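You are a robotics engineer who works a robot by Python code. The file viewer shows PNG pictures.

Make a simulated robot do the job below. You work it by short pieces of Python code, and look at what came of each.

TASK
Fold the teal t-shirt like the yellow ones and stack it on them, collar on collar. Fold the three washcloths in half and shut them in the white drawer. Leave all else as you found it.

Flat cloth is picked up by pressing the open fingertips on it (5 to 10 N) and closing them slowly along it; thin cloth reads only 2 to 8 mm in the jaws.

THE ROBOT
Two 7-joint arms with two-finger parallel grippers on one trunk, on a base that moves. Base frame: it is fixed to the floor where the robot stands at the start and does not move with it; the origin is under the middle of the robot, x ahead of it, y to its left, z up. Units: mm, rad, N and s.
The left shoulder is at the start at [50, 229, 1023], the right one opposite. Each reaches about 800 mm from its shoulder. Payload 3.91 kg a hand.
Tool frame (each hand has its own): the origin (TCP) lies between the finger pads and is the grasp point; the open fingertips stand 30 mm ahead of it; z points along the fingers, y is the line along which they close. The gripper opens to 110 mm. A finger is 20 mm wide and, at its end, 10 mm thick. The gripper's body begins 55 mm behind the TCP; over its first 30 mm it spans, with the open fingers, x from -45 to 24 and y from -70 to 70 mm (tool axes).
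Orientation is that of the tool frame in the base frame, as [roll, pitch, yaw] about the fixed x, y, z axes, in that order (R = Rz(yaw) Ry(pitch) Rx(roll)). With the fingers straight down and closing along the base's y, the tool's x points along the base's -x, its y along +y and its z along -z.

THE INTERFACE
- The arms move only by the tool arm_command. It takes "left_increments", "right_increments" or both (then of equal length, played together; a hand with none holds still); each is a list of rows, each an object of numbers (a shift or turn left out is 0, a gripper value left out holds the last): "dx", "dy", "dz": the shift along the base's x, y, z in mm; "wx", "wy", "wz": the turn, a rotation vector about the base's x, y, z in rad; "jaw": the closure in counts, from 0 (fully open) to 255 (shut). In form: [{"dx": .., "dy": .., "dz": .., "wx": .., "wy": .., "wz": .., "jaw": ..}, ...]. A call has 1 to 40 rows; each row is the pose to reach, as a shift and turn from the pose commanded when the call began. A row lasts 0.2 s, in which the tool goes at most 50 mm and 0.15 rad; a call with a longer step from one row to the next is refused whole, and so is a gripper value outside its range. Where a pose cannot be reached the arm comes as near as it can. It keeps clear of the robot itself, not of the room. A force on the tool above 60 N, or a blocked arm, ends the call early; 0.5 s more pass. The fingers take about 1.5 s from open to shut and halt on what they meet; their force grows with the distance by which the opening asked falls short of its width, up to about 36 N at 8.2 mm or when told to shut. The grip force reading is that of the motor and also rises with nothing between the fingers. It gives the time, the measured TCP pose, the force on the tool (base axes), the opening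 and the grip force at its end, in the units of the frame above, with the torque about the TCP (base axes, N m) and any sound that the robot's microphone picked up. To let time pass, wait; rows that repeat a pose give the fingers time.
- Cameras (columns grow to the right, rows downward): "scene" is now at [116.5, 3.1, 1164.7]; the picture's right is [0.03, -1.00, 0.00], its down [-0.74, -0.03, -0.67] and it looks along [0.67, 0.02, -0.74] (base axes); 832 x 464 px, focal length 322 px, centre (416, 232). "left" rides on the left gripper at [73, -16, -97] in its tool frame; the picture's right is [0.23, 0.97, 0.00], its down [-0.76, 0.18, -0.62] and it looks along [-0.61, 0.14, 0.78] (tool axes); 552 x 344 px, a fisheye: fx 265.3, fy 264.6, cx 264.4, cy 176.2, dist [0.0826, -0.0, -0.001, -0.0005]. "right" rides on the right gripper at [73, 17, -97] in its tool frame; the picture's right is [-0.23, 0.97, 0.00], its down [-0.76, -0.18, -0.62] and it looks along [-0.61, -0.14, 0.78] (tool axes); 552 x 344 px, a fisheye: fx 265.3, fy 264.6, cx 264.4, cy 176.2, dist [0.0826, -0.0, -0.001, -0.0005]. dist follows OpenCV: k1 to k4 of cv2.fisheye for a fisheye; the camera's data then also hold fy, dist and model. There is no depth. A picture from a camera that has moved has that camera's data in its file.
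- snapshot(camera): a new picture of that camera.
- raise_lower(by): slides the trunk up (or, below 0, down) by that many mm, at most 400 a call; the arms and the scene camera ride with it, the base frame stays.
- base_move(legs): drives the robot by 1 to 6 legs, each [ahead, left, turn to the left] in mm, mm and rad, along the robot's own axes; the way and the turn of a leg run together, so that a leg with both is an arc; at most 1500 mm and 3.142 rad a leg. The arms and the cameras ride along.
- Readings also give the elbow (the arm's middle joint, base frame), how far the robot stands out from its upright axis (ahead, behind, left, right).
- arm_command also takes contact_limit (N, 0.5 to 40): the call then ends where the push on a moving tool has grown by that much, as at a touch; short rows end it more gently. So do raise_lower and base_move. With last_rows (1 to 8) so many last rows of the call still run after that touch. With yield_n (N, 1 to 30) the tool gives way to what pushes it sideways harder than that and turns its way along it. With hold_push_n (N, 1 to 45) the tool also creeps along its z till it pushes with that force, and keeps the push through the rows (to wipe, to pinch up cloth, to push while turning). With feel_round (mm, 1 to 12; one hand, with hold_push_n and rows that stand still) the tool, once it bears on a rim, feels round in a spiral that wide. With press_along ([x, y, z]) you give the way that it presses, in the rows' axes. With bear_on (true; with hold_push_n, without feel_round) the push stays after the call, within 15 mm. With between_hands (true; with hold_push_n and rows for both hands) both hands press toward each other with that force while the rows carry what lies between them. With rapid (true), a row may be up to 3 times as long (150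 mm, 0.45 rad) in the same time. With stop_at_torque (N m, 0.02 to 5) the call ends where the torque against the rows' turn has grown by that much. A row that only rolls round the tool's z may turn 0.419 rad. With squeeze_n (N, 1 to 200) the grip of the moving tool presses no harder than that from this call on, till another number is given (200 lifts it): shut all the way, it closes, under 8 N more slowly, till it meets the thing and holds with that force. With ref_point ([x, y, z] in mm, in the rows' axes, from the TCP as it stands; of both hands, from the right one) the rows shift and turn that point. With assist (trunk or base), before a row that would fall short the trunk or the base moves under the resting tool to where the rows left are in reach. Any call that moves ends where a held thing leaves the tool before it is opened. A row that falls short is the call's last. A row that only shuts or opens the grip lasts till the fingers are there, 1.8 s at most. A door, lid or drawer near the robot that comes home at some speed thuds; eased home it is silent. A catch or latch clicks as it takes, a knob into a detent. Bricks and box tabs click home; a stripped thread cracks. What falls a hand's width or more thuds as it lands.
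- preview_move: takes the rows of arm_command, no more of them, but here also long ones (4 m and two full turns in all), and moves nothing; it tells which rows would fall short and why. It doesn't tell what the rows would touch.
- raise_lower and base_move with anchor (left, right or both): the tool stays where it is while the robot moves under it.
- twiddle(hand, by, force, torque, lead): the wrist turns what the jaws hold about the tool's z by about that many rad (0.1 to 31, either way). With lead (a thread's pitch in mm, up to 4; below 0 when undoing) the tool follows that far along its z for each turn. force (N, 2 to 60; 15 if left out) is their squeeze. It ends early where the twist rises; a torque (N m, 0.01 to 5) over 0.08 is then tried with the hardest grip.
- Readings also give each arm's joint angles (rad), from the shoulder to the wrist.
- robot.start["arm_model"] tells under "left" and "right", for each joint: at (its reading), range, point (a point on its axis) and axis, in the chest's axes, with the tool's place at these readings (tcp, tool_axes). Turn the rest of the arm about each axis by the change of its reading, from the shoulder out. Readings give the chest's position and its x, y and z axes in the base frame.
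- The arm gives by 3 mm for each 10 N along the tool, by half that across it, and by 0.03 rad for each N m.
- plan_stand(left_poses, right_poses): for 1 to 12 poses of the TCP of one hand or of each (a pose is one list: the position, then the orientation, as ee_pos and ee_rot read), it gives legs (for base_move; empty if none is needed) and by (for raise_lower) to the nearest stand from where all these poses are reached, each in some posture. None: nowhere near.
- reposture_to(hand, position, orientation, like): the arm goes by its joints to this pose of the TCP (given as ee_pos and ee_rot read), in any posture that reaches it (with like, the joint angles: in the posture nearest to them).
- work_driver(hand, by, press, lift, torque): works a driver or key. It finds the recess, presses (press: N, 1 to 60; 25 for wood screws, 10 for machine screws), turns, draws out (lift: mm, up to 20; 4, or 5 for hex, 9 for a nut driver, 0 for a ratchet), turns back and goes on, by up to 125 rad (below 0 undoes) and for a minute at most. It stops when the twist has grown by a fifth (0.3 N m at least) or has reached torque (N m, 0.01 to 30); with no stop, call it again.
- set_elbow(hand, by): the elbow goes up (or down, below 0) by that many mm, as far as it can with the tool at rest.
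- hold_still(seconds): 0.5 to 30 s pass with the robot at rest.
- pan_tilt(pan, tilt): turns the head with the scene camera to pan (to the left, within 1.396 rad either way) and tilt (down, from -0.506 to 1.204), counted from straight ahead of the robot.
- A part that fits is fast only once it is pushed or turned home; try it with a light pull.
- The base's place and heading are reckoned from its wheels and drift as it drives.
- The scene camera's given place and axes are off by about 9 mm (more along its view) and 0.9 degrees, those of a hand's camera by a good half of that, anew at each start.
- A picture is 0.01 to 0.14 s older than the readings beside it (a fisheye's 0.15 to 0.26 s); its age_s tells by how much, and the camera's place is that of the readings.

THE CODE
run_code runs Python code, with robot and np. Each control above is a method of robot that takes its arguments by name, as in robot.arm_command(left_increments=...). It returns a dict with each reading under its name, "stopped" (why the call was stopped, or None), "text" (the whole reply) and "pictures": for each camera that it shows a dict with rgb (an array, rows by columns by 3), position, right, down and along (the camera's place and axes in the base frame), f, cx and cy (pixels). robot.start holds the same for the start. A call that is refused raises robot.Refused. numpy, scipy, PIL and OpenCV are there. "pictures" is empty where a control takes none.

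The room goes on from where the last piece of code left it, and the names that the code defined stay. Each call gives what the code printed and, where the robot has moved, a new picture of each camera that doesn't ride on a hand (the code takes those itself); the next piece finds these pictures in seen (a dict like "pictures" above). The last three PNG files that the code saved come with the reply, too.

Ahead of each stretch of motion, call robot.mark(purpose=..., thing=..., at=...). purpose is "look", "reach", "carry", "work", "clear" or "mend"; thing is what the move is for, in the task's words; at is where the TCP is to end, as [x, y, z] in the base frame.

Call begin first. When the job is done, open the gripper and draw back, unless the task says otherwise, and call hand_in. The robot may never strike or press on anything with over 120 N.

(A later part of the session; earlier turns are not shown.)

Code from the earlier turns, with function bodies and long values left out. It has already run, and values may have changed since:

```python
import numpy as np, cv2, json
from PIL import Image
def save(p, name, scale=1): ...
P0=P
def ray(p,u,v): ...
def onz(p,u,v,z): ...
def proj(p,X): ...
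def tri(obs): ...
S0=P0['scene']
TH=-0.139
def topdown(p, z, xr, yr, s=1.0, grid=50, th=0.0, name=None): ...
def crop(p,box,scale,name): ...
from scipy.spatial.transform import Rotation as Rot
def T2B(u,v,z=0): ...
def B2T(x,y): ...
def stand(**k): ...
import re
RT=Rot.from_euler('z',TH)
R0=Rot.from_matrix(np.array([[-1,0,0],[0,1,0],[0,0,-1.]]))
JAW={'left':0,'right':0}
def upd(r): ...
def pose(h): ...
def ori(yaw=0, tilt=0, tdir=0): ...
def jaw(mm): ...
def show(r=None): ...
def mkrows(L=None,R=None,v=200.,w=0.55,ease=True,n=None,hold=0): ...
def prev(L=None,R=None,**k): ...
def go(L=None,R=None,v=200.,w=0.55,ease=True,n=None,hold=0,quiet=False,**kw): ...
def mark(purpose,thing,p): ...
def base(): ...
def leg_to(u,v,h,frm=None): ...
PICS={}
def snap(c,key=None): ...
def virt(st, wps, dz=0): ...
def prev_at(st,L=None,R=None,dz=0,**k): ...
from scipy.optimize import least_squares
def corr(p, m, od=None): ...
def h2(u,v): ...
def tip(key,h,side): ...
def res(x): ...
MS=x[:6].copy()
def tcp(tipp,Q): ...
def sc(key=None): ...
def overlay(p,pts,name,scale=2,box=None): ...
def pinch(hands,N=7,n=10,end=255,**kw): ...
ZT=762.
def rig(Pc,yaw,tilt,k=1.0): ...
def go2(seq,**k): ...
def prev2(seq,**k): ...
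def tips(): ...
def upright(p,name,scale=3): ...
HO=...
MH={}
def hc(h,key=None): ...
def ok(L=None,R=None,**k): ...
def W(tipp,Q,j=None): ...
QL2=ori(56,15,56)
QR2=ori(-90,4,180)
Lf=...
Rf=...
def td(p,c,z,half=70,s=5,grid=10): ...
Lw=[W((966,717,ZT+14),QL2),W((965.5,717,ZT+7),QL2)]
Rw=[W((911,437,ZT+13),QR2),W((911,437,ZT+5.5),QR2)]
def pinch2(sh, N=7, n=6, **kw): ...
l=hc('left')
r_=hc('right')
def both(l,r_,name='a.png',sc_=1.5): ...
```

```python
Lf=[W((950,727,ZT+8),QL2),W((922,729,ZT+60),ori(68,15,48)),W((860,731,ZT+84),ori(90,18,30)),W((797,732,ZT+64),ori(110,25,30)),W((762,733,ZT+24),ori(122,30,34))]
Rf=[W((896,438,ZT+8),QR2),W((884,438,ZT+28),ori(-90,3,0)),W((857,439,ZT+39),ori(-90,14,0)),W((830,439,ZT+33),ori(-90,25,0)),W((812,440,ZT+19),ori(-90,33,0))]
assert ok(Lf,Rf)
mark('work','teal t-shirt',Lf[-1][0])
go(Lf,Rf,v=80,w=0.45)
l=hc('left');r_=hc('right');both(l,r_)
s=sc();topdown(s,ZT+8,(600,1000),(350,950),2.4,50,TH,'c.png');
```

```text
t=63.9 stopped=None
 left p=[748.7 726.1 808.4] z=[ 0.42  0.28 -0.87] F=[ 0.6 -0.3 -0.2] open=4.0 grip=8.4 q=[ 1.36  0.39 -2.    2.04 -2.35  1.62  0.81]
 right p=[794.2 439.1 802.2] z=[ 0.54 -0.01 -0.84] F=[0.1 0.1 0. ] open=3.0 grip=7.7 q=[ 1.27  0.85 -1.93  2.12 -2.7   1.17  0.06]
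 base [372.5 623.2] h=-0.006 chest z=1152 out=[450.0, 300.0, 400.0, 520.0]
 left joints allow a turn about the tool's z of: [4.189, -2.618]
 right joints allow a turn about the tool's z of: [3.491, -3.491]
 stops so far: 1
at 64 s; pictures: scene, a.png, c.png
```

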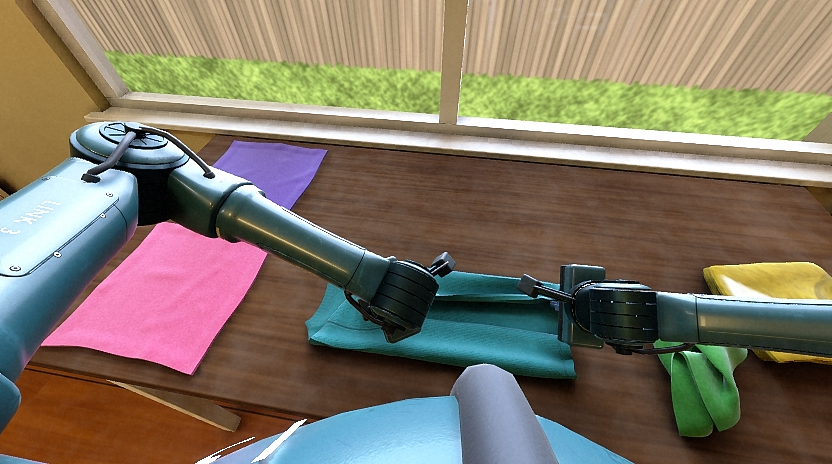

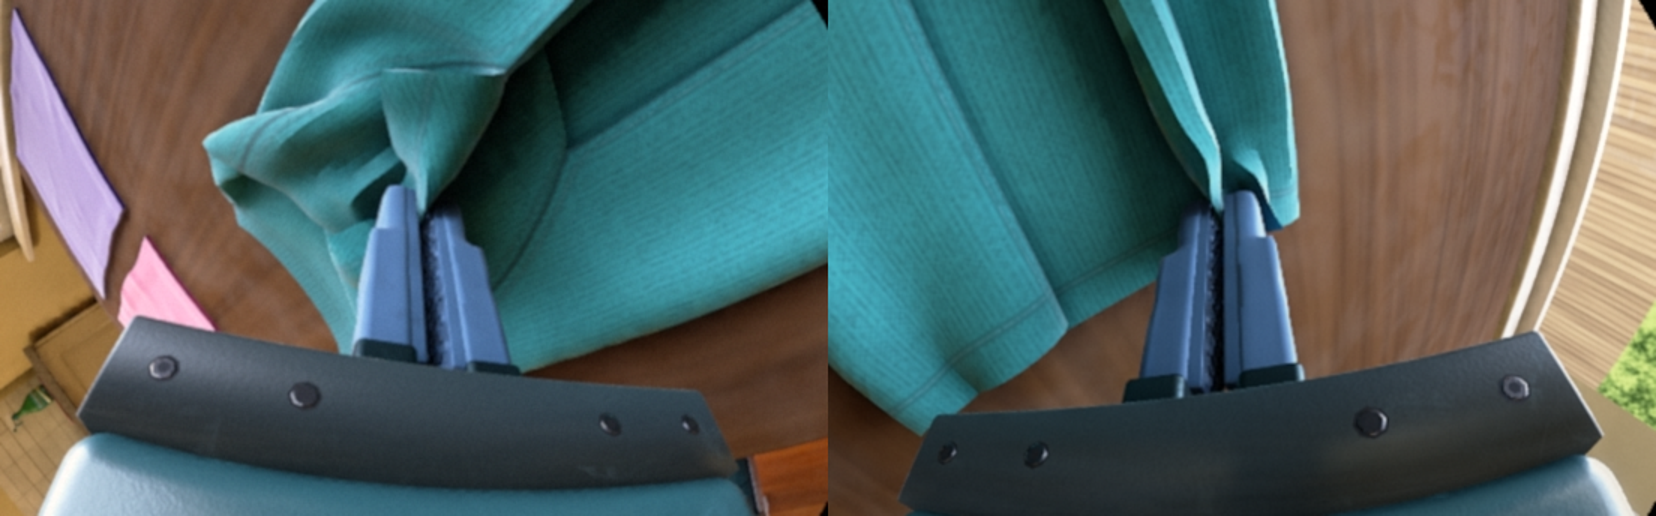

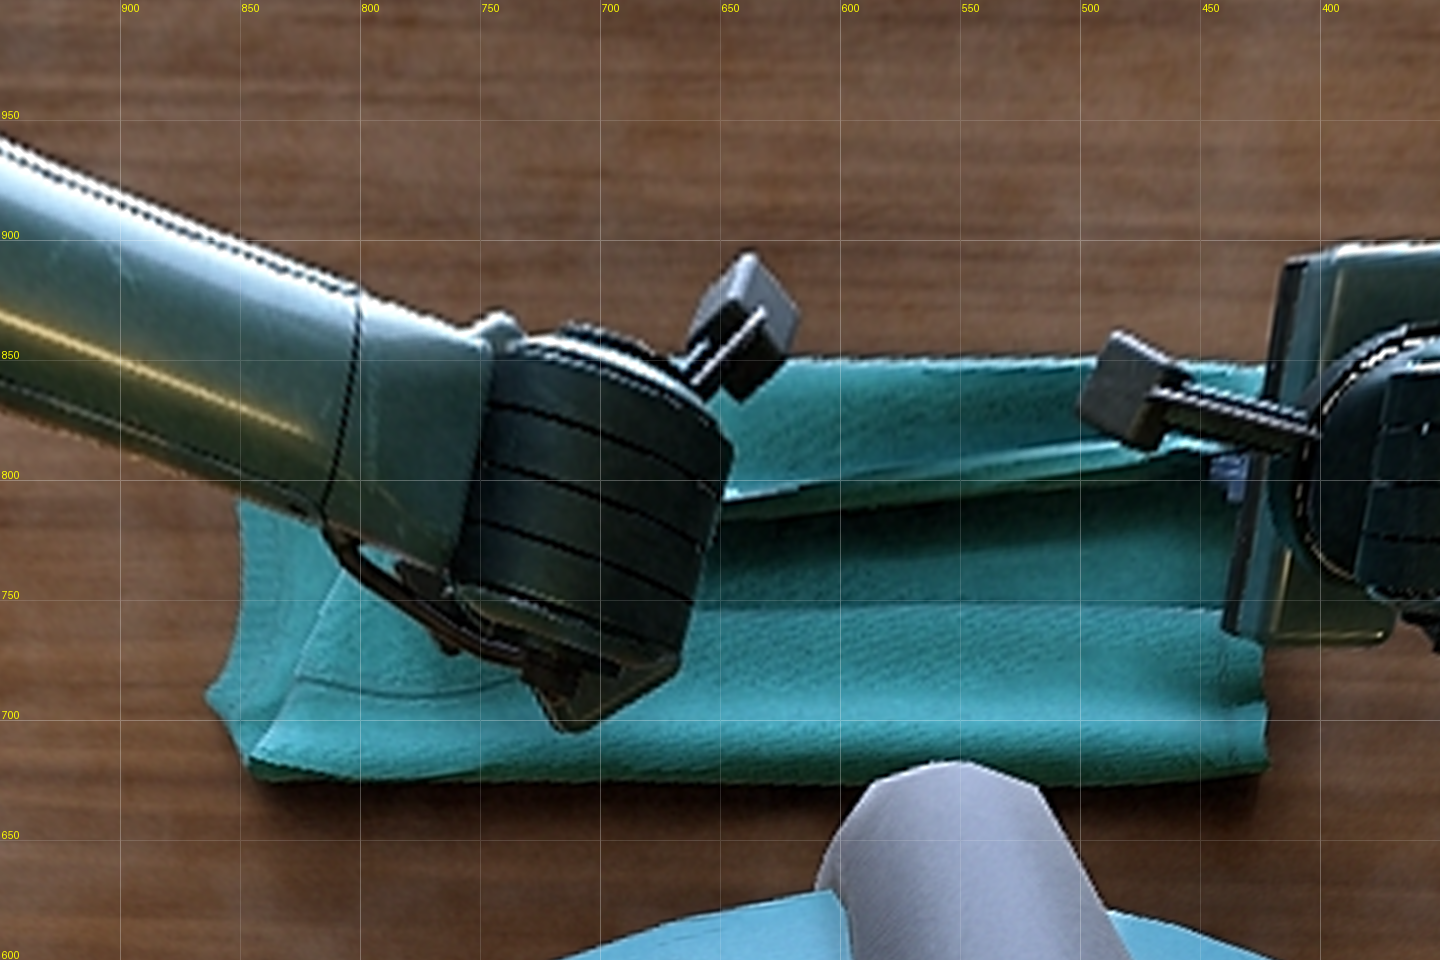

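```python
a,b=tips();print(a,b)
Lw=[W(a+[-5,-3,3],ori(122,26,34),jaw(18)),W(a+[-28,-18,4],ori(122,14,34),jaw(20)),W(a+[-55,-35,12],ori(122,8,34),jaw(20))]
Rw=[W(b+[-4,0,3],ori(-90,28,0),jaw(16)),W(b+[-24,0,1],ori(-90,16,0),jaw(16)),W(b+[-45,0,5],ori(-90,10,0),jaw(16))]
Lx=[W((725,720,ZT+80),ori(115,10,30),jaw(30)),W((770,930,ZT+120),ori(95,5,0),jaw(40))]
Rx=[W((770,425,ZT+60),ori(-90,8,0),jaw(26)),W((790,345,ZT+110),ori(-90,0,0),jaw(40))]
assert ok(Lw+Lx,Rw+Rx)
mark('clear','teal t-shirt',Lx[-1][0])
go(Lw,Rw,v=40,w=0.4,ease=False,quiet=True)
go(Lx,Rx,v=180)
s=sc('s6');topdown(s,ZT+10,(600,950),(380,920),2.8,50,TH,'c.png');crop(s,(290,240,600,400),5,'a.png')
```

```text
[761.2 734.5 782.4] [810.5 438.9 777. ]
t=68.4 stopped=None
 left p=[766.8 929.8 911.5] z=[ 0.09  0.   -1.  ] F=[ 0.  -0.1 -0.2] open=39.6 grip=0.1 q=[ 1.56  1.25 -1.75  2.09 -1.73  1.36 -0.62]
 right p=[789.9 344.2 902.1] z=[-0.  0. -1.] F=[-0.1  0.2  0. ] open=40.4 grip=0.0 q=[ 1.58  1.07 -1.78  1.94 -1.64  1.38 -0.7 ]
 base [372.5 623.2] h=-0.006 chest z=1153 out=[480.0, 300.0, 580.0, 560.0]
 left joints allow a turn about the tool's z of: [2.269, -3.491]
 right joints allow a turn about the tool's z of: [3.665, -2.269]
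 stops so far: 1
at 68 s; pictures: scene, c.png, a.png
```

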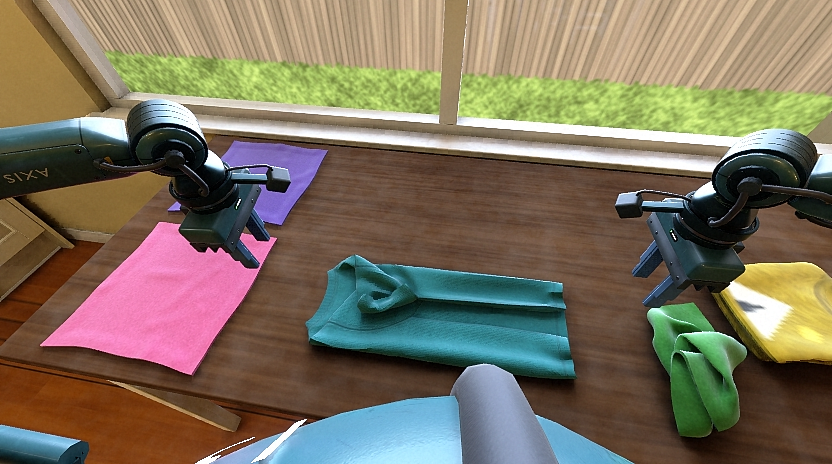

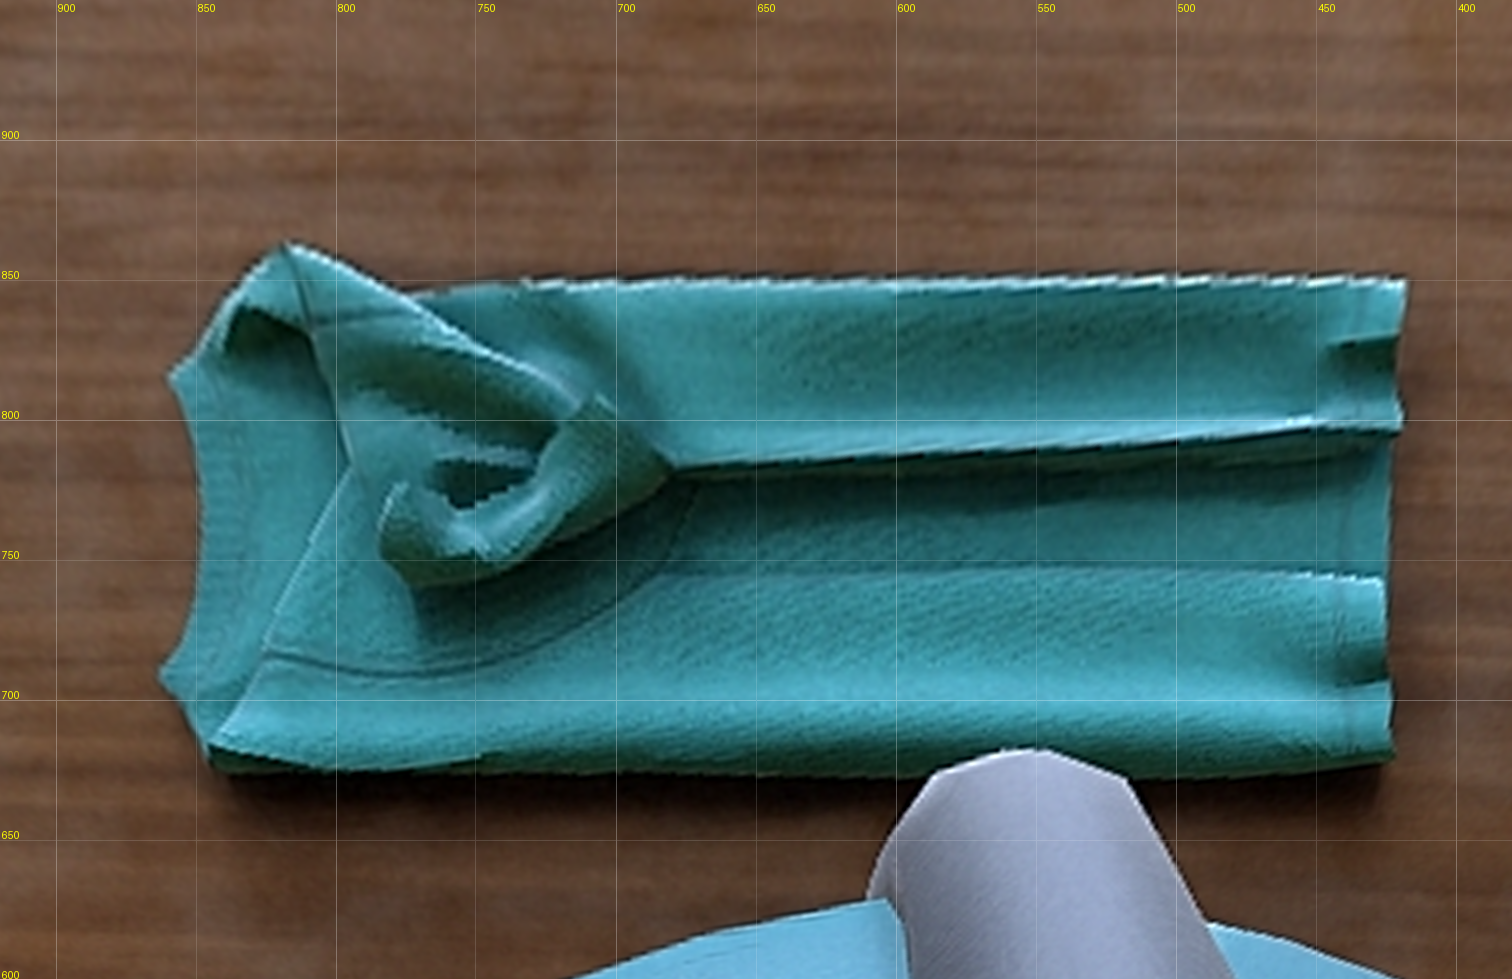

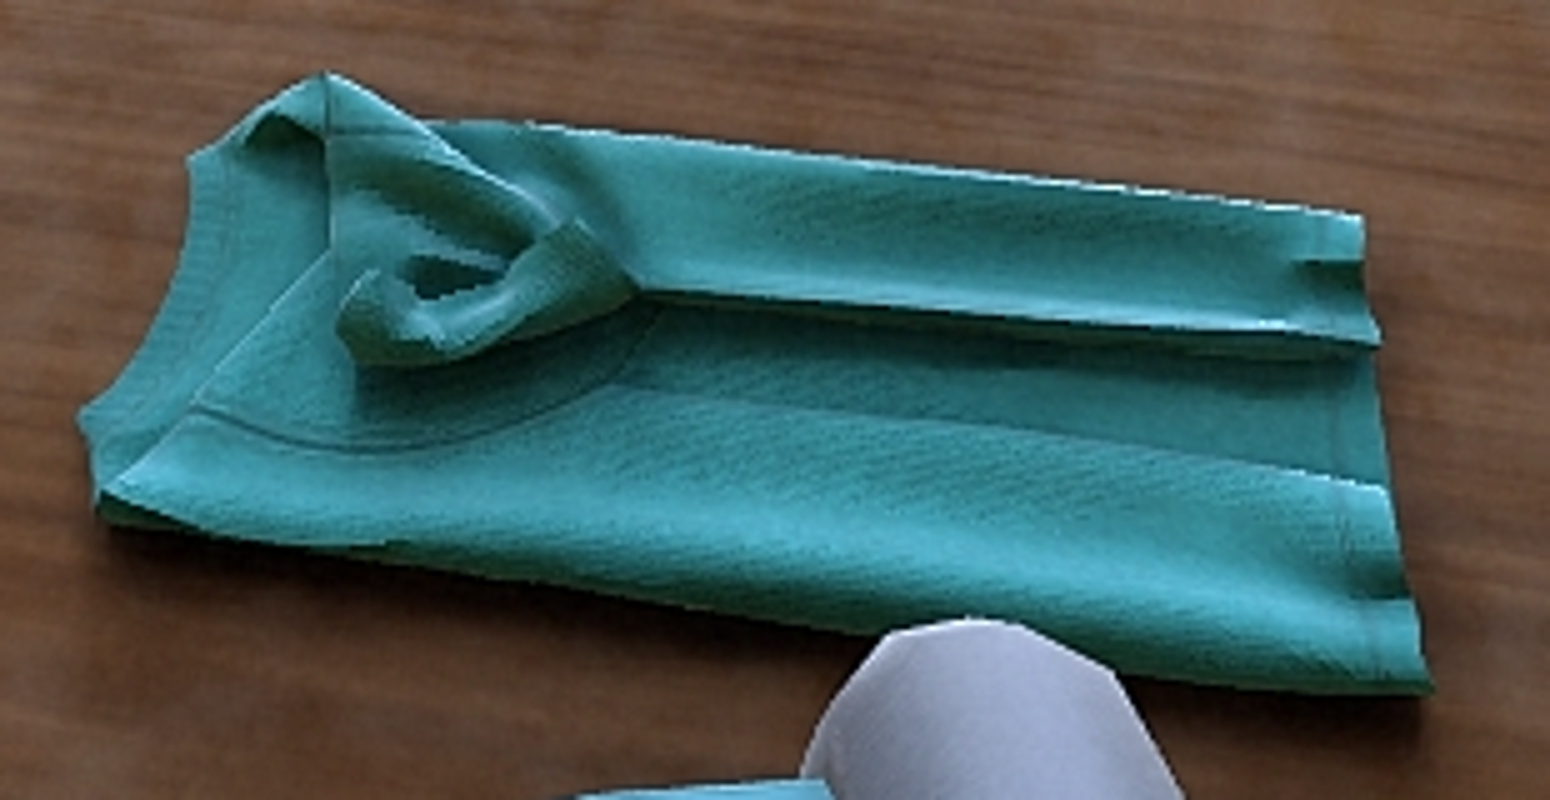

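```python
Lw=[W((765,800,ZT+100),ori(90,0,0),jaw(56)),W((762,775,ZT+68),ori(90,0,0),jaw(56))]
assert ok(Lw)
mark('mend','teal t-shirt',Lw[-1][0])
go(Lw,v=150)
l=hc('left','l7');upright(l,'a.png');topdown(l,ZT+20,(660,900),(660,900),4,20,TH,'b.png');
```

```text
t=70.4 stopped=None
 left p=[762.3 775.3 859.9] z=[-0.  0. -1.] F=[ 0.  -0.1 -0.2] open=57.2 grip=0.1 q=[ 1.49  0.75 -1.82  2.   -1.76  1.32 -0.27]
 right p=[789.9 344.6 902.1] z=[-0. -0. -1.] F=[-0.1  0.2  0. ] open=40.4 grip=0.1 q=[ 1.58  1.06 -1.78  1.94 -1.64  1.38 -0.7 ]
 base [372.5 623.2] h=-0.006 chest z=1152 out=[480.0, 300.0, 500.0, 560.0]
 left joints allow a turn about the tool's z of: [2.618, -3.316]
 stops so far: 1
at 70 s; pictures: scene, a.png, b.png
```

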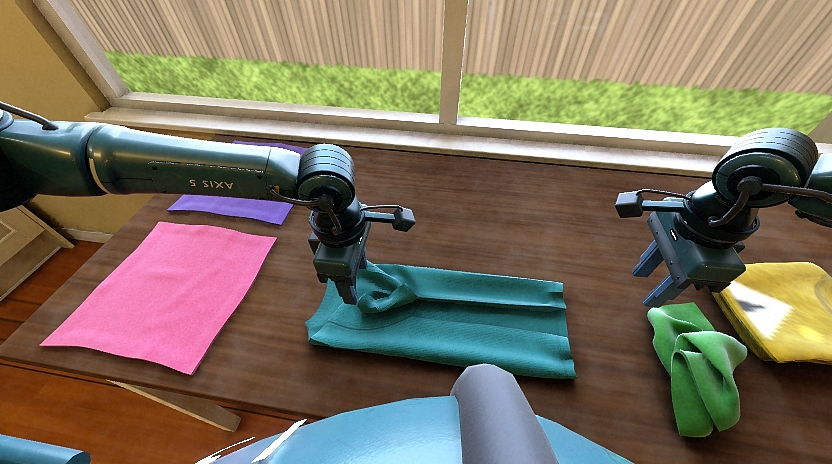

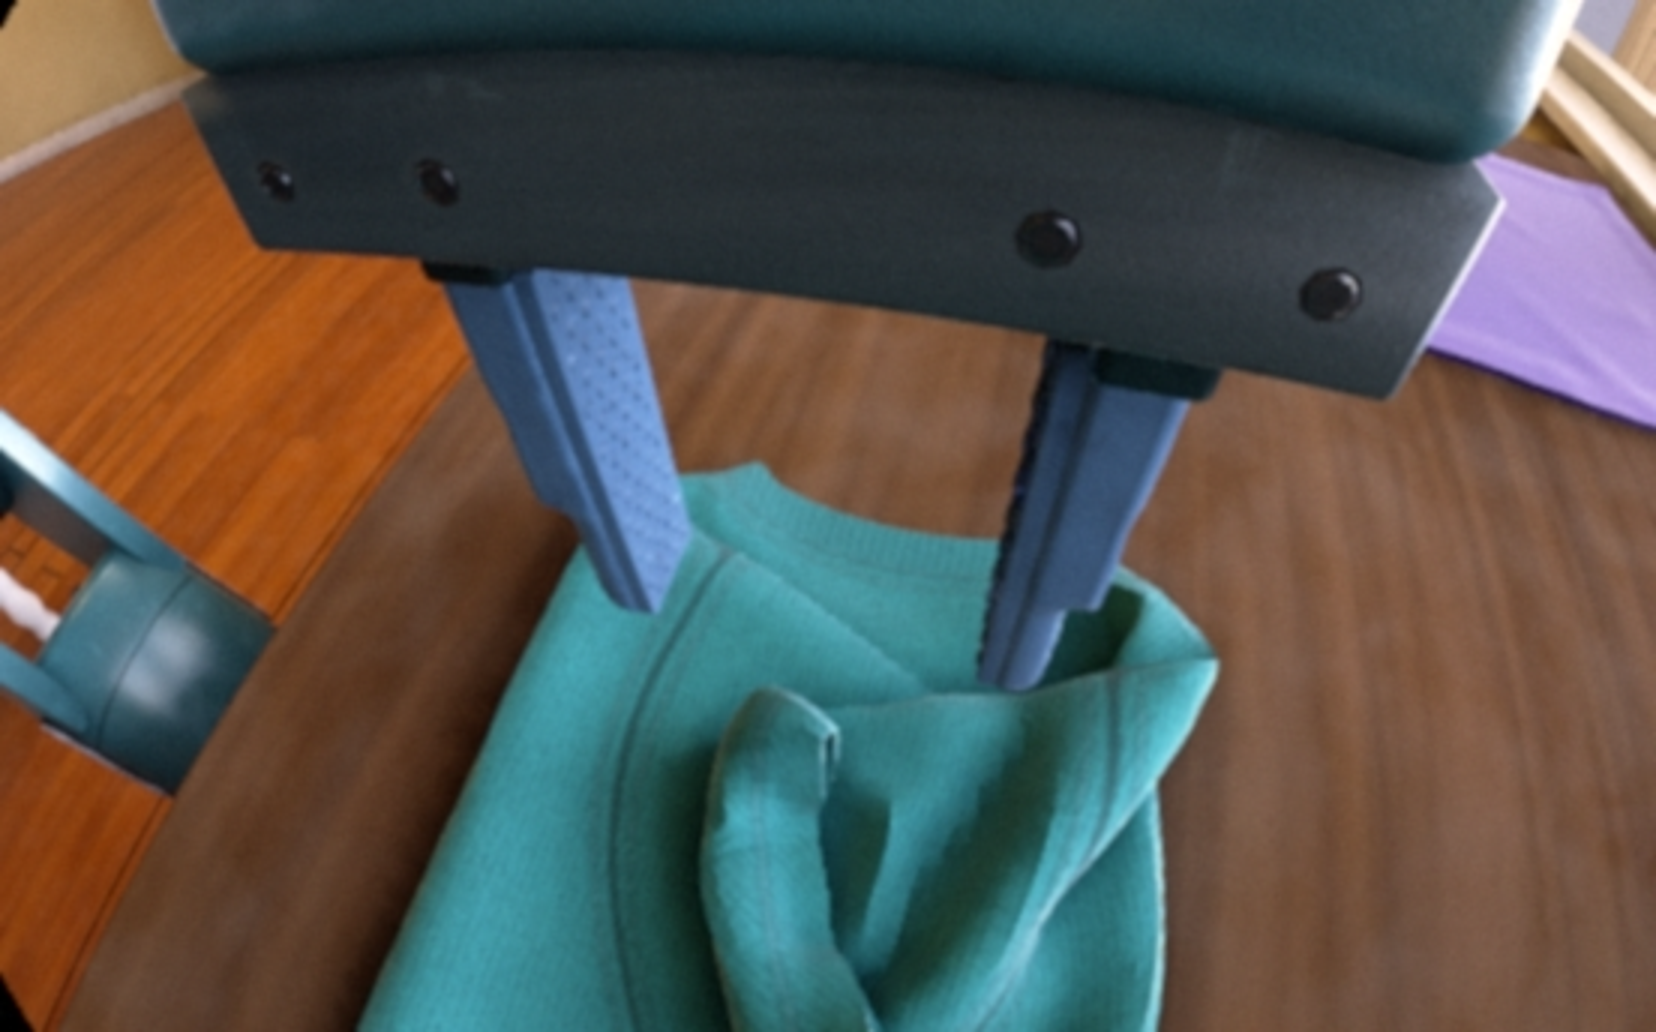

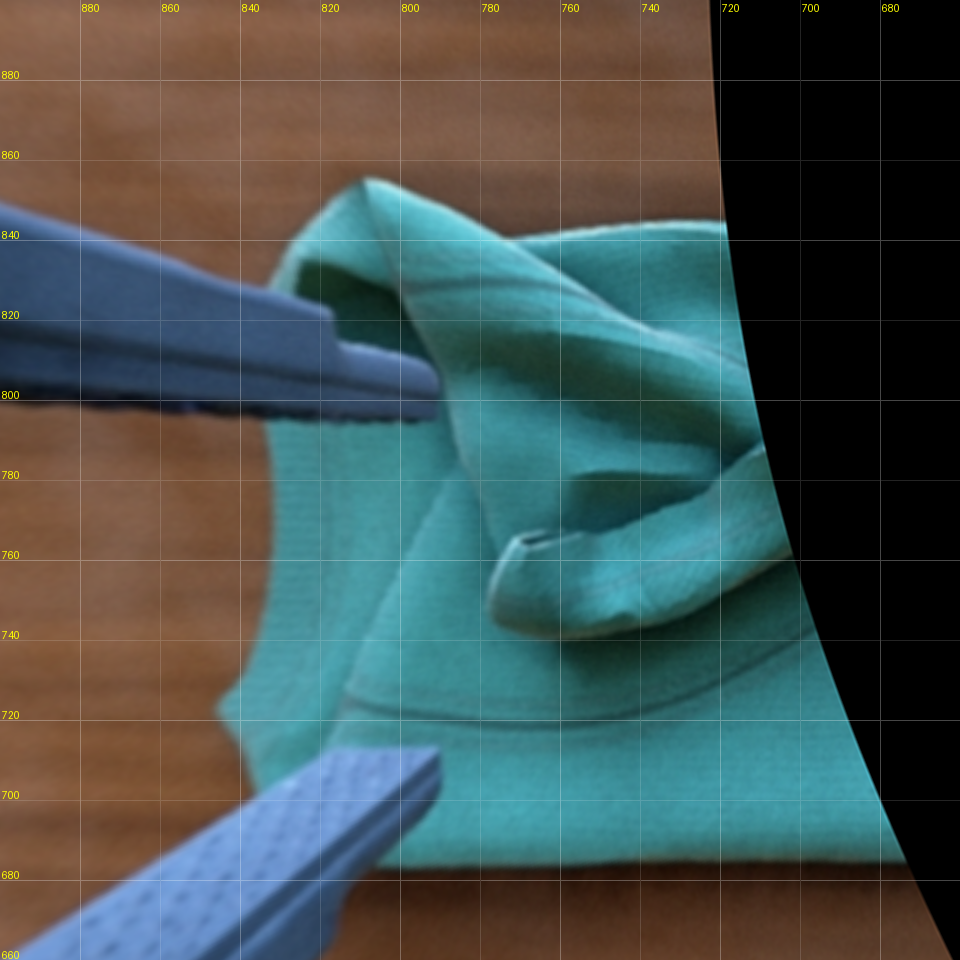

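```python
def up3(x,y): return (551-((x+.5)/3-.5),343-((y+.5)/3-.5))
def cr(x,y,x0,y0,k): return (x0+(x+.5)/k-.5,y0+(y+.5)/k-.5)
s6=corr(PICS['s6'],MS)
for n,a,b in [('tip',(835,730),(375,270)),('peak',(1216,660),(326,72)),('seam',(1113,672),(328,133)),('collar',(758,463),(78,418)),('seam1',(728,548),(198,405)),('cross',(925,693),(330,252)),('curl',(760,690),(338,320))]:
    X,e=tri([(l,*up3(*a)),(s6,*cr(*b,290,240,5))]);print(n,RT.inv().apply(X)-[0,0,ZT],e)
```

```text
tip [766.4 769.2  28.7] [1.7, 1.7]
peak [859.2 815.1  12.5] [1.9, 1.9]
seam [830.7 806.2  12.6] [2.0, 2.0]
collar [713.4 868.3  -6.2] [1.2, 1.2]
seam1 [719.2 824.3   5.6] [0.6, 0.6]
cross [783.7 793.5   6.1] [1.9, 1.9]
curl [746.8 776.9  25.6] [2.6, 2.6]
at 70 s; pictures: none, as the robot has not moved
```

```python
Qv=ori(90,0,0)
L1=[W((761,764,ZT+45),Qv),W((761,763,ZT+20),Qv)]
L2=[W((745,763,ZT+32),ori(93,8,0)),W((718,761,ZT+32),ori(98,22,5)),W((703,759,ZT+26),ori(102,32,10))]
assert ok(L1+L2)
mark('mend','teal t-shirt',L1[-1][0])
go(L1,v=60,quiet=True)
l0=hc('left')
go([W((752,763,ZT+20),Qv,255)],n=6,ease=False,hold=3)
l=hc('left');both(l0,l)
```

```text
t=74.1 stopped=None
 left p=[751.9 762.1 812.2] z=[ 0. -0. -1.] F=[0.1 0.  0. ] open=3.6 grip=14.1 q=[ 1.39  0.69 -1.86  1.96 -1.87  1.25 -0.23]
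 right p=[789.9 344.4 902. ] z=[-0.  0. -1.] F=[-0.   0.1  0.1] open=40.4 grip=0.1 q=[ 1.58  1.06 -1.78  1.94 -1.64  1.38 -0.7 ]
 base [372.5 623.2] h=-0.006 chest z=1152 out=[480.0, 300.0, 480.0, 560.0]
 left joints allow a turn about the tool's z of: [2.793, -3.316]
 stops so far: 1
at 74 s; pictures: scene, a.png
```

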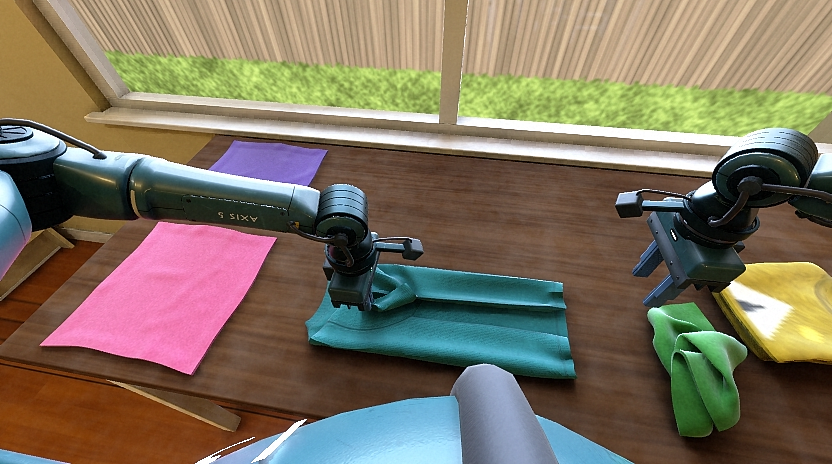

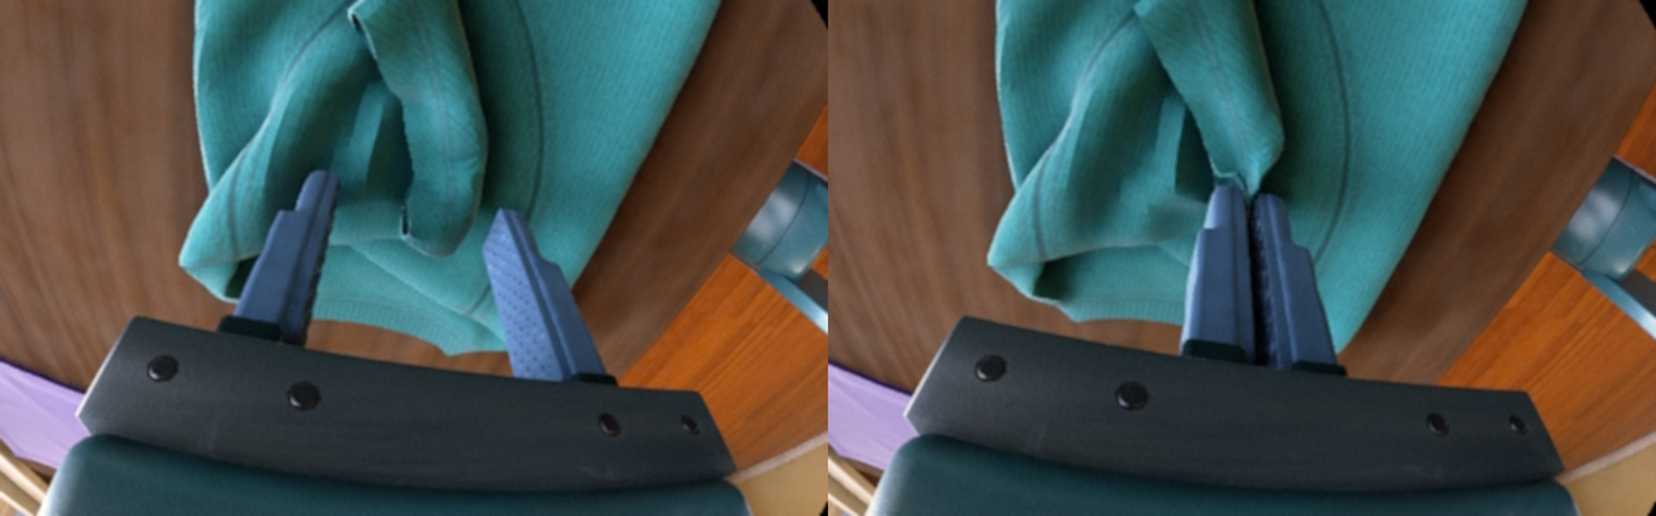

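```python
L2=[W((742,763,ZT+27),ori(92,8,0)),W((718,762,ZT+27),ori(96,26,5))]
mark('mend','teal t-shirt',L2[-1][0])
go(L2,v=50,w=0.4)
l=hc('left');upright(l,'a.png');topdown(l,ZT+15,(660,900),(660,900),4,20,TH,'b.png');
```

```text
t=76.2 stopped=None
 left p=[705.1 761.  815.9] z=[ 0.44  0.03 -0.9 ] F=[ 0.3 -0.2 -0.3] open=3.6 grip=13.8 q=[ 1.29  0.71 -2.    2.33 -2.61  1.45  0.38]
 right p=[789.9 344.4 901.9] z=[-0.  0. -1.] F=[-0.1  0.1 -0.1] open=40.4 grip=0.1 q=[ 1.58  1.06 -1.79  1.94 -1.64  1.38 -0.7 ]
 base [372.5 623.2] h=-0.006 chest z=1153 out=[480.0, 300.0, 490.0, 560.0]
 left joints allow a turn about the tool's z of: [3.84, -3.142]
 stops so far: 1
at 76 s; pictures: scene, a.png, b.png
```

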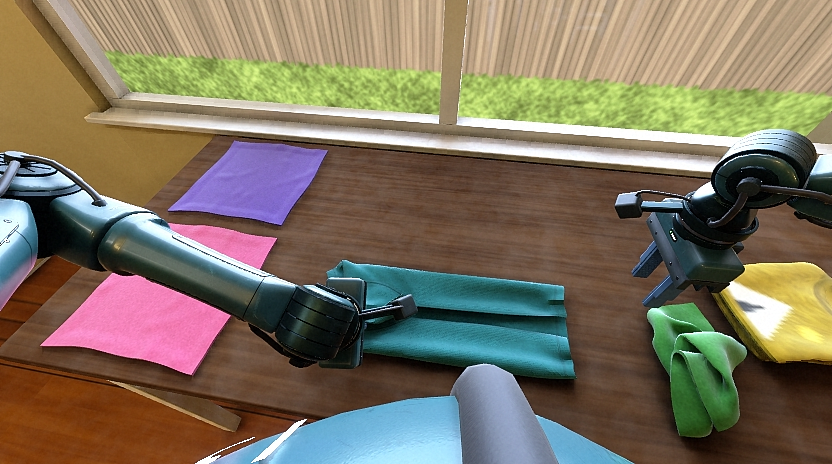

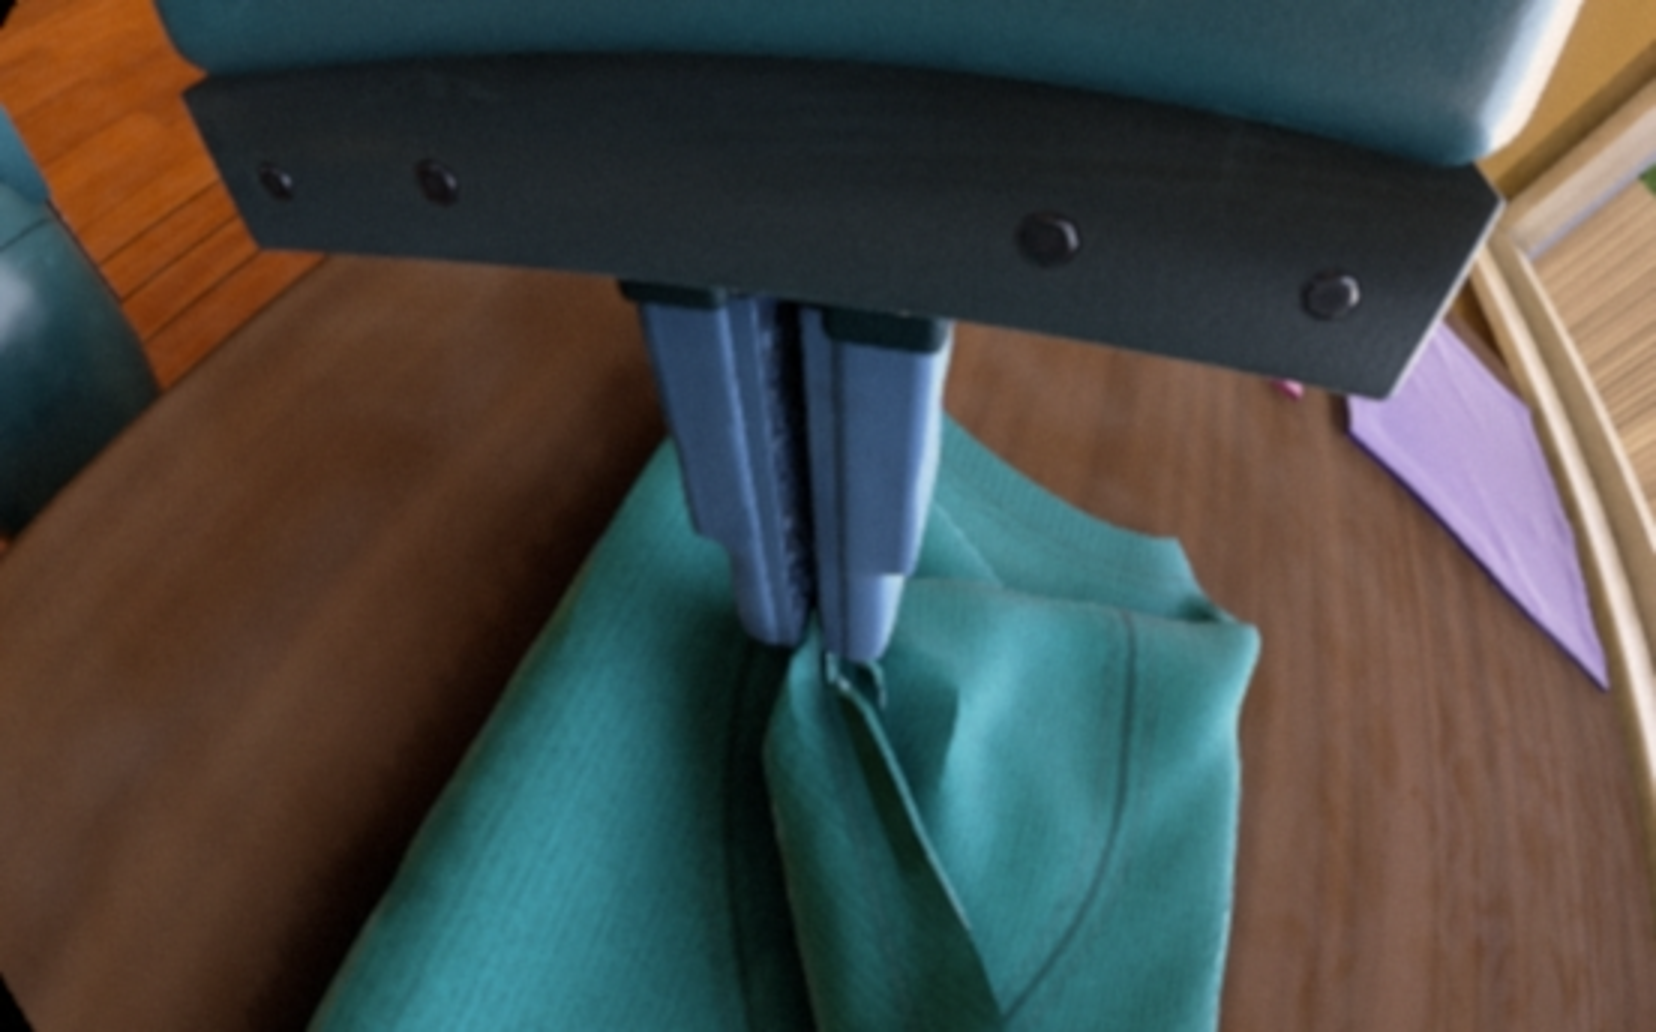

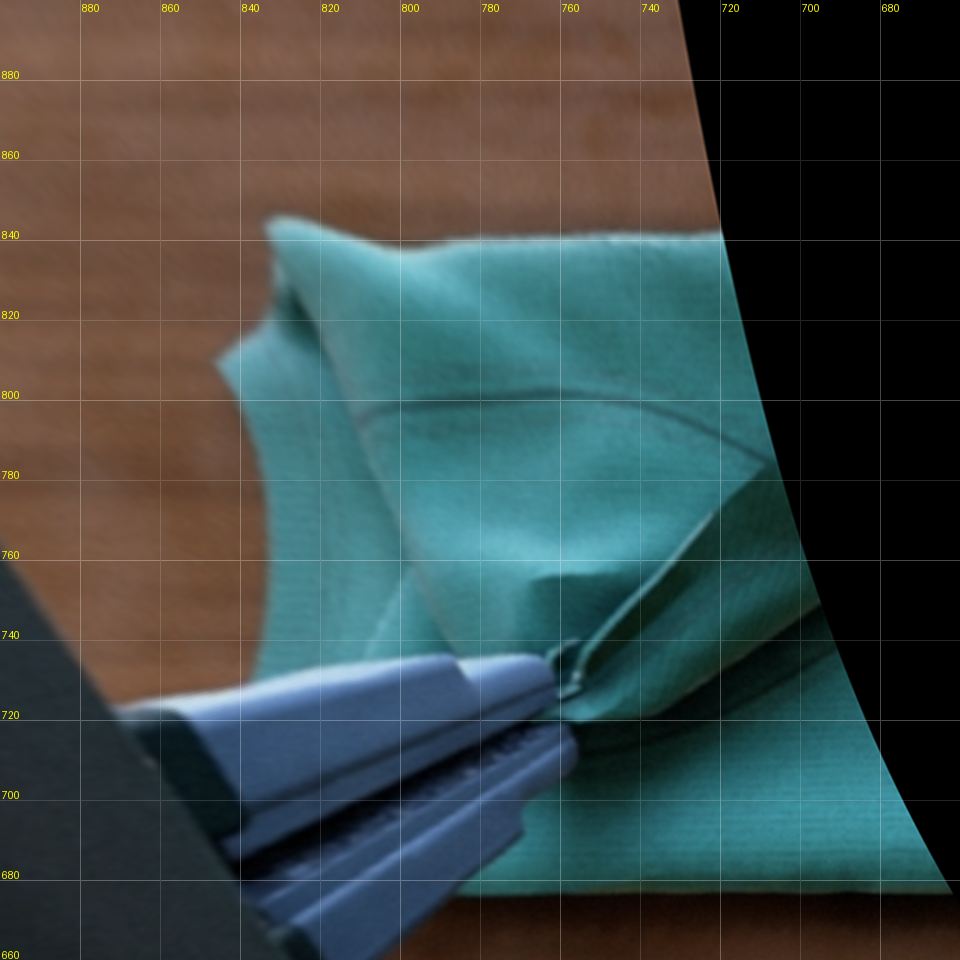

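```python
def ori2(yaw,tu=0,tv=0):
    # lean of the fingers toward +u by tu (about v), then toward +v by tv (about u)
    return Rot.from_euler('x',tv,degrees=True)*Rot.from_euler('y',-tu,degrees=True)*Rot.from_euler('z',yaw,degrees=True)*R0
print(ori2(0,10,0).apply([0,0,1]).round(2).tolist(),ori2(0,0,10).apply([0,0,1]).round(2).tolist())
a,b=tips()
def hemflip(far,tn=12,tf=-3,te=-25,un=708,uf=822):
    path=[(437,25,6),(437,5,6),(470,70,4),(560,150,0),(650,175,-5),(750,130,-15),(805,65,te),(822,32,te)]
    yf,yn=(180,0) if far=='left' else (-180,0)
    Fw=[W((uf,v,ZT+z),ori2(yf,tf,t)) for v,z,t in path];Nw=[W((un,v,ZT+z),ori2(yn,tn,t)) for v,z,t in path]
    if far=='left':
        L=[W(a+[5,0,40],ori(96,20,5)),W((820,560,ZT+70),ori2(160,0,0))]+Fw;R=[W(b+[-20,10,0],ori(-70)),W((708,420,ZT+70),ori2(-10,tn,0))]+Nw
    else:
        L=[W(a+[5,0,40],ori(96,20,5)),W((705,560,ZT+70),ori2(20,tn,0))]+Nw;R=[W(b+[20,10,0],ori(-110)),W((825,420,ZT+70),ori2(-170,0,0))]+Fw
    return L,R
for far in('left','right'):
    for te in(-25,0):
        L,R=hemflip(far,te=te);print(far,te,ok(L[:4],R[:4]),ok(L,R))
```

```text
[0.17, 0.0, -0.98] [0.0, 0.17, -0.98]
21 rows: left hand would fall short: row 19, 20, 21 (row 19: joint 2 at its end (1 is at the shoulder); short by 23.0 mm and 0.07 rad; no clear posture reaches the last pose from here; it does with the base 0.0 mm ahead and -100.0 to the left; it does with the tool turned by [-0.419, -0.314, -0.017] rad about the base axes; with assist the robot looks for a place from which the rows are in reach)
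34 rows: left hand would fall short: row 18, 19, 20 (row 18: joint 2 at its end (1 is at the shoulder); short by 18.0 mm and 0.035 rad; another posture of the arm reaches the last pose; with assist the robot looks for a place from which the rows are in reach)
right hand would fall short: row 31, 32, 33, 34 (row 31: joint 2 at its end (1 is at the shoulder); short by 20.0 mm and 0.035 rad; no clear posture reaches the last pose from here; it does with the base 0.0 mm ahead and 100.0 to the left and the trunk moved by -300.0; with assist the robot looks for a place from which the rows are in reach)
left -25 False False
21 rows: left hand would fall short: row 19, 20, 21 (row 19: joint 2 at its end (1 is at the shoulder); short by 23.0 mm and 0.07 rad; no clear posture reaches the last pose from here; it does with the base 0.0 mm ahead and -100.0 to the left; it does with the tool turned by [-0.419, -0.314, -0.017] rad about the base axes; with assist the robot looks for a place from which the rows are in reach)
35 rows: left hand would fall short: row 19, 20, 21 (row 19: joint 2 at its end (1 is at the shoulder); short by 32.0 mm and 0.105 rad; another posture of the arm reaches the last pose; with assist the robot looks for a place from which the rows are in reach)
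left 0 False False
35 rows: right hand would fall short: row 31, 32, 33, 34, 35 (row 31: joint 2 at its end (1 is at the shoulder); short by 10.0 mm and 0.017 rad; no clear posture reaches the last pose from here; it does with the base 0.0 mm ahead and 200.0 to the left; with assist the robot looks for a place from which the rows are in reach)
right -25 True False
35 rows: right hand would fall short: row 31, 32, 33, 34, 35 (row 31: joint 2 at its end (1 is at the shoulder); short by 8.0 mm and 0.0 rad; no clear posture reaches the last pose from here; it does with the base 100.0 mm ahead and 0.0 to the left; it does with the tool turned by [0.157, -0.209, -0.017] rad about the base axes; with assist the robot looks for a place from which the rows are in reach)
right 0 True False
at 76 s; pictures: scene
```

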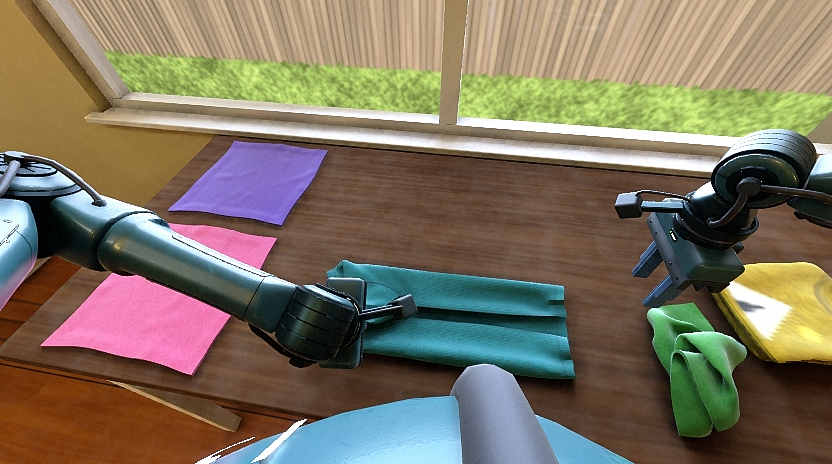

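```python
def short(L=None,R=None,**k):
    o=mkrows(L,R,**k); n=len(next(iter(o.values())))
    if n>40: o={h:[x[i] for i in np.linspace(0,n-1,40).round().astype(int)] for h,x in o.items()}
    t=robot.preview_move(**o)['text']
    if t.startswith('every'): return 'OK'
    return '%d: '%min(n,40)+' | '.join(re.sub(r'; (no clear|another|the last|with assist).*','',x).replace(' hand would fall short','').replace(' (1 is at the shoulder)','') for x in t.split('\n'))
for st in [(372.5,623,0),(385,660,0),(385,690,0),(385,720,0),(375,620,0.15),(375,660,0.1)]:
  for dz in (0,-120):
    L,R=hemflip('right',te=-10)
    print(st,dz,short(L[:1]+virt(st,L[1:],dz),R[:1]+virt(st,R[1:],dz)))
```

```text
(372.5, 623, 0) 0 35: right: row 32, 33, 34, 35 (row 32: joint 2 at its end; short by 39.0 mm and 0.035 rad
(372.5, 623, 0) -120 35: right: row 31, 32, 33, 34, 35 (row 31: joint 2 at its end; short by 4.0 mm and 0.0 rad
(385, 660, 0) 0 35: left: row 19, 20, 21, 22 (row 19: joint 2 at its end; short by 3.0 mm and 0.0 rad | right: row 34, 35 (row 34: joint 2 at its end; short by 28.0 mm and 0.0 rad
(385, 660, 0) -120 35: left: row 19, 20, 21, 22 (row 19: joint 2 at its end; short by 6.0 mm and 0.017 rad | right: row 34, 35 (row 34: joint 2 at its end; short by 14.0 mm and 0.0 rad
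(385, 690, 0) 0 35: left: row 19, 20, 21, 22, 23 (row 19: joint 2 at its end; short by 32.0 mm and 0.07 rad
(385, 690, 0) -120 35: left: row 19, 20, 21, 22, 23 (row 19: joint 2 at its end; short by 35.0 mm and 0.087 rad
(385, 720, 0) 0 35: left: row 18, 19, 20, 21, 22, 23, 24 (row 18: joint 2 at its end; short by 14.0 mm and 0.035 rad
(385, 720, 0) -120 35: left: row 18, 19, 20, 21, 22, 23, 24 (row 18: joint 2 at its end; short by 17.0 mm and 0.035 rad
(375, 620, 0.15) 0 36: left: row 21, 22, 23 (row 21: joint 2 at its end; short by 33.0 mm and 0.105 rad | right: row 35, 36 (row 35: joint 2 at its end; short by 14.0 mm and 0.0 rad
(375, 620, 0.15) -120 36: left: row 20, 21, 22, 23 (row 20: joint 2 at its end; short by 4.0 mm and 0.017 rad | right: row 36 (row 36: joint 2 at its end; short by 6.0 mm and 0.0 rad
(375, 660, 0.1) 0 36: left: row 20, 21, 22, 23, 24 (row 20: joint 2 at its end; short by 32.0 mm and 0.07 rad
(375, 660, 0.1) -120 36: left: row 20, 21, 22, 23, 24 (row 20: joint 2 at its end; short by 36.0 mm and 0.087 rad
at 76 s; pictures: scene
```

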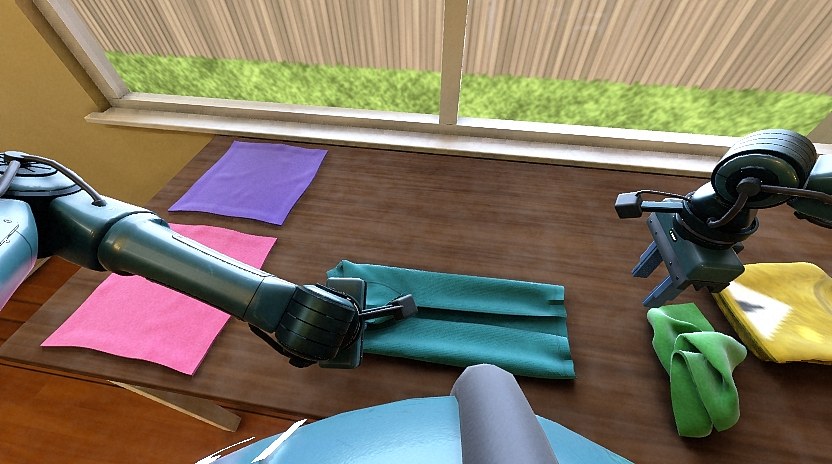

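```python
QN=ori2(0,12,6);QF=ori2(-180,-3,6)
L0=[W(a+[4,0,1],ori(96,26,5),jaw(18)),W(a+[8,0,30],ori(96,20,5),jaw(22))]
L1=[W((720,700,ZT+85),ori(70,14,0),jaw(26)),W((708,520,ZT+70),ori2(15,12,0),jaw(34)),W((708,440,ZT+42),QN)]
R1=[W((805,360,ZT+105),ori(-115),jaw(38)),W((822,405,ZT+75),ori2(-165,-2,3),jaw(34)),W((822,432,ZT+42),QF)]
assert ok(L0+L1,[W(b,None or pose('right')[1])]*2+R1)
mark('clear','teal t-shirt',L0[-1][0])
go(L0[:1],n=3,ease=False,quiet=True)
go(L0[1:],v=80,ease=False,quiet=True)
mark('reach','teal t-shirt',L1[-1][0])
go(L1,R1,v=180)
l=hc('left');r_=hc('right');both(l,r_)
Image.fromarray(np.hstack([td(l,(715,440),ZT+8,80),td(r_,(815,440),ZT+8,80)])).save('c.png')
s=sc('s7');topdown(s,ZT+10,(600,950),(380,920),2.8,50,TH,'b.png');
```

```text
t=82.2 stopped=None
 left p=[701.6 437.6 832.6] z=[ 0.21  0.11 -0.97] F=[ 0.1 -0.1  0. ] open=34.4 grip=0.1 q=[ 1.34 -0.41 -1.83  1.27 -1.92  1.5  -1.39]
 right p=[824.  429.4 833.6] z=[-0.05  0.11 -0.99] F=[-0.2  0.2  0.2] open=34.6 grip=0.0 q=[ 1.42  0.78 -1.78  1.7  -1.61  1.22  0.91]
 base [372.5 623.2] h=-0.006 chest z=1152 out=[560.0, 300.0, 300.0, 500.0]
 left joints allow a turn about the tool's z of: [1.571, -3.316]
 right joints allow a turn about the tool's z of: [2.094, -3.84]
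 stops so far: 1
at 82 s; pictures: scene, a.png, c.png, b.png
```

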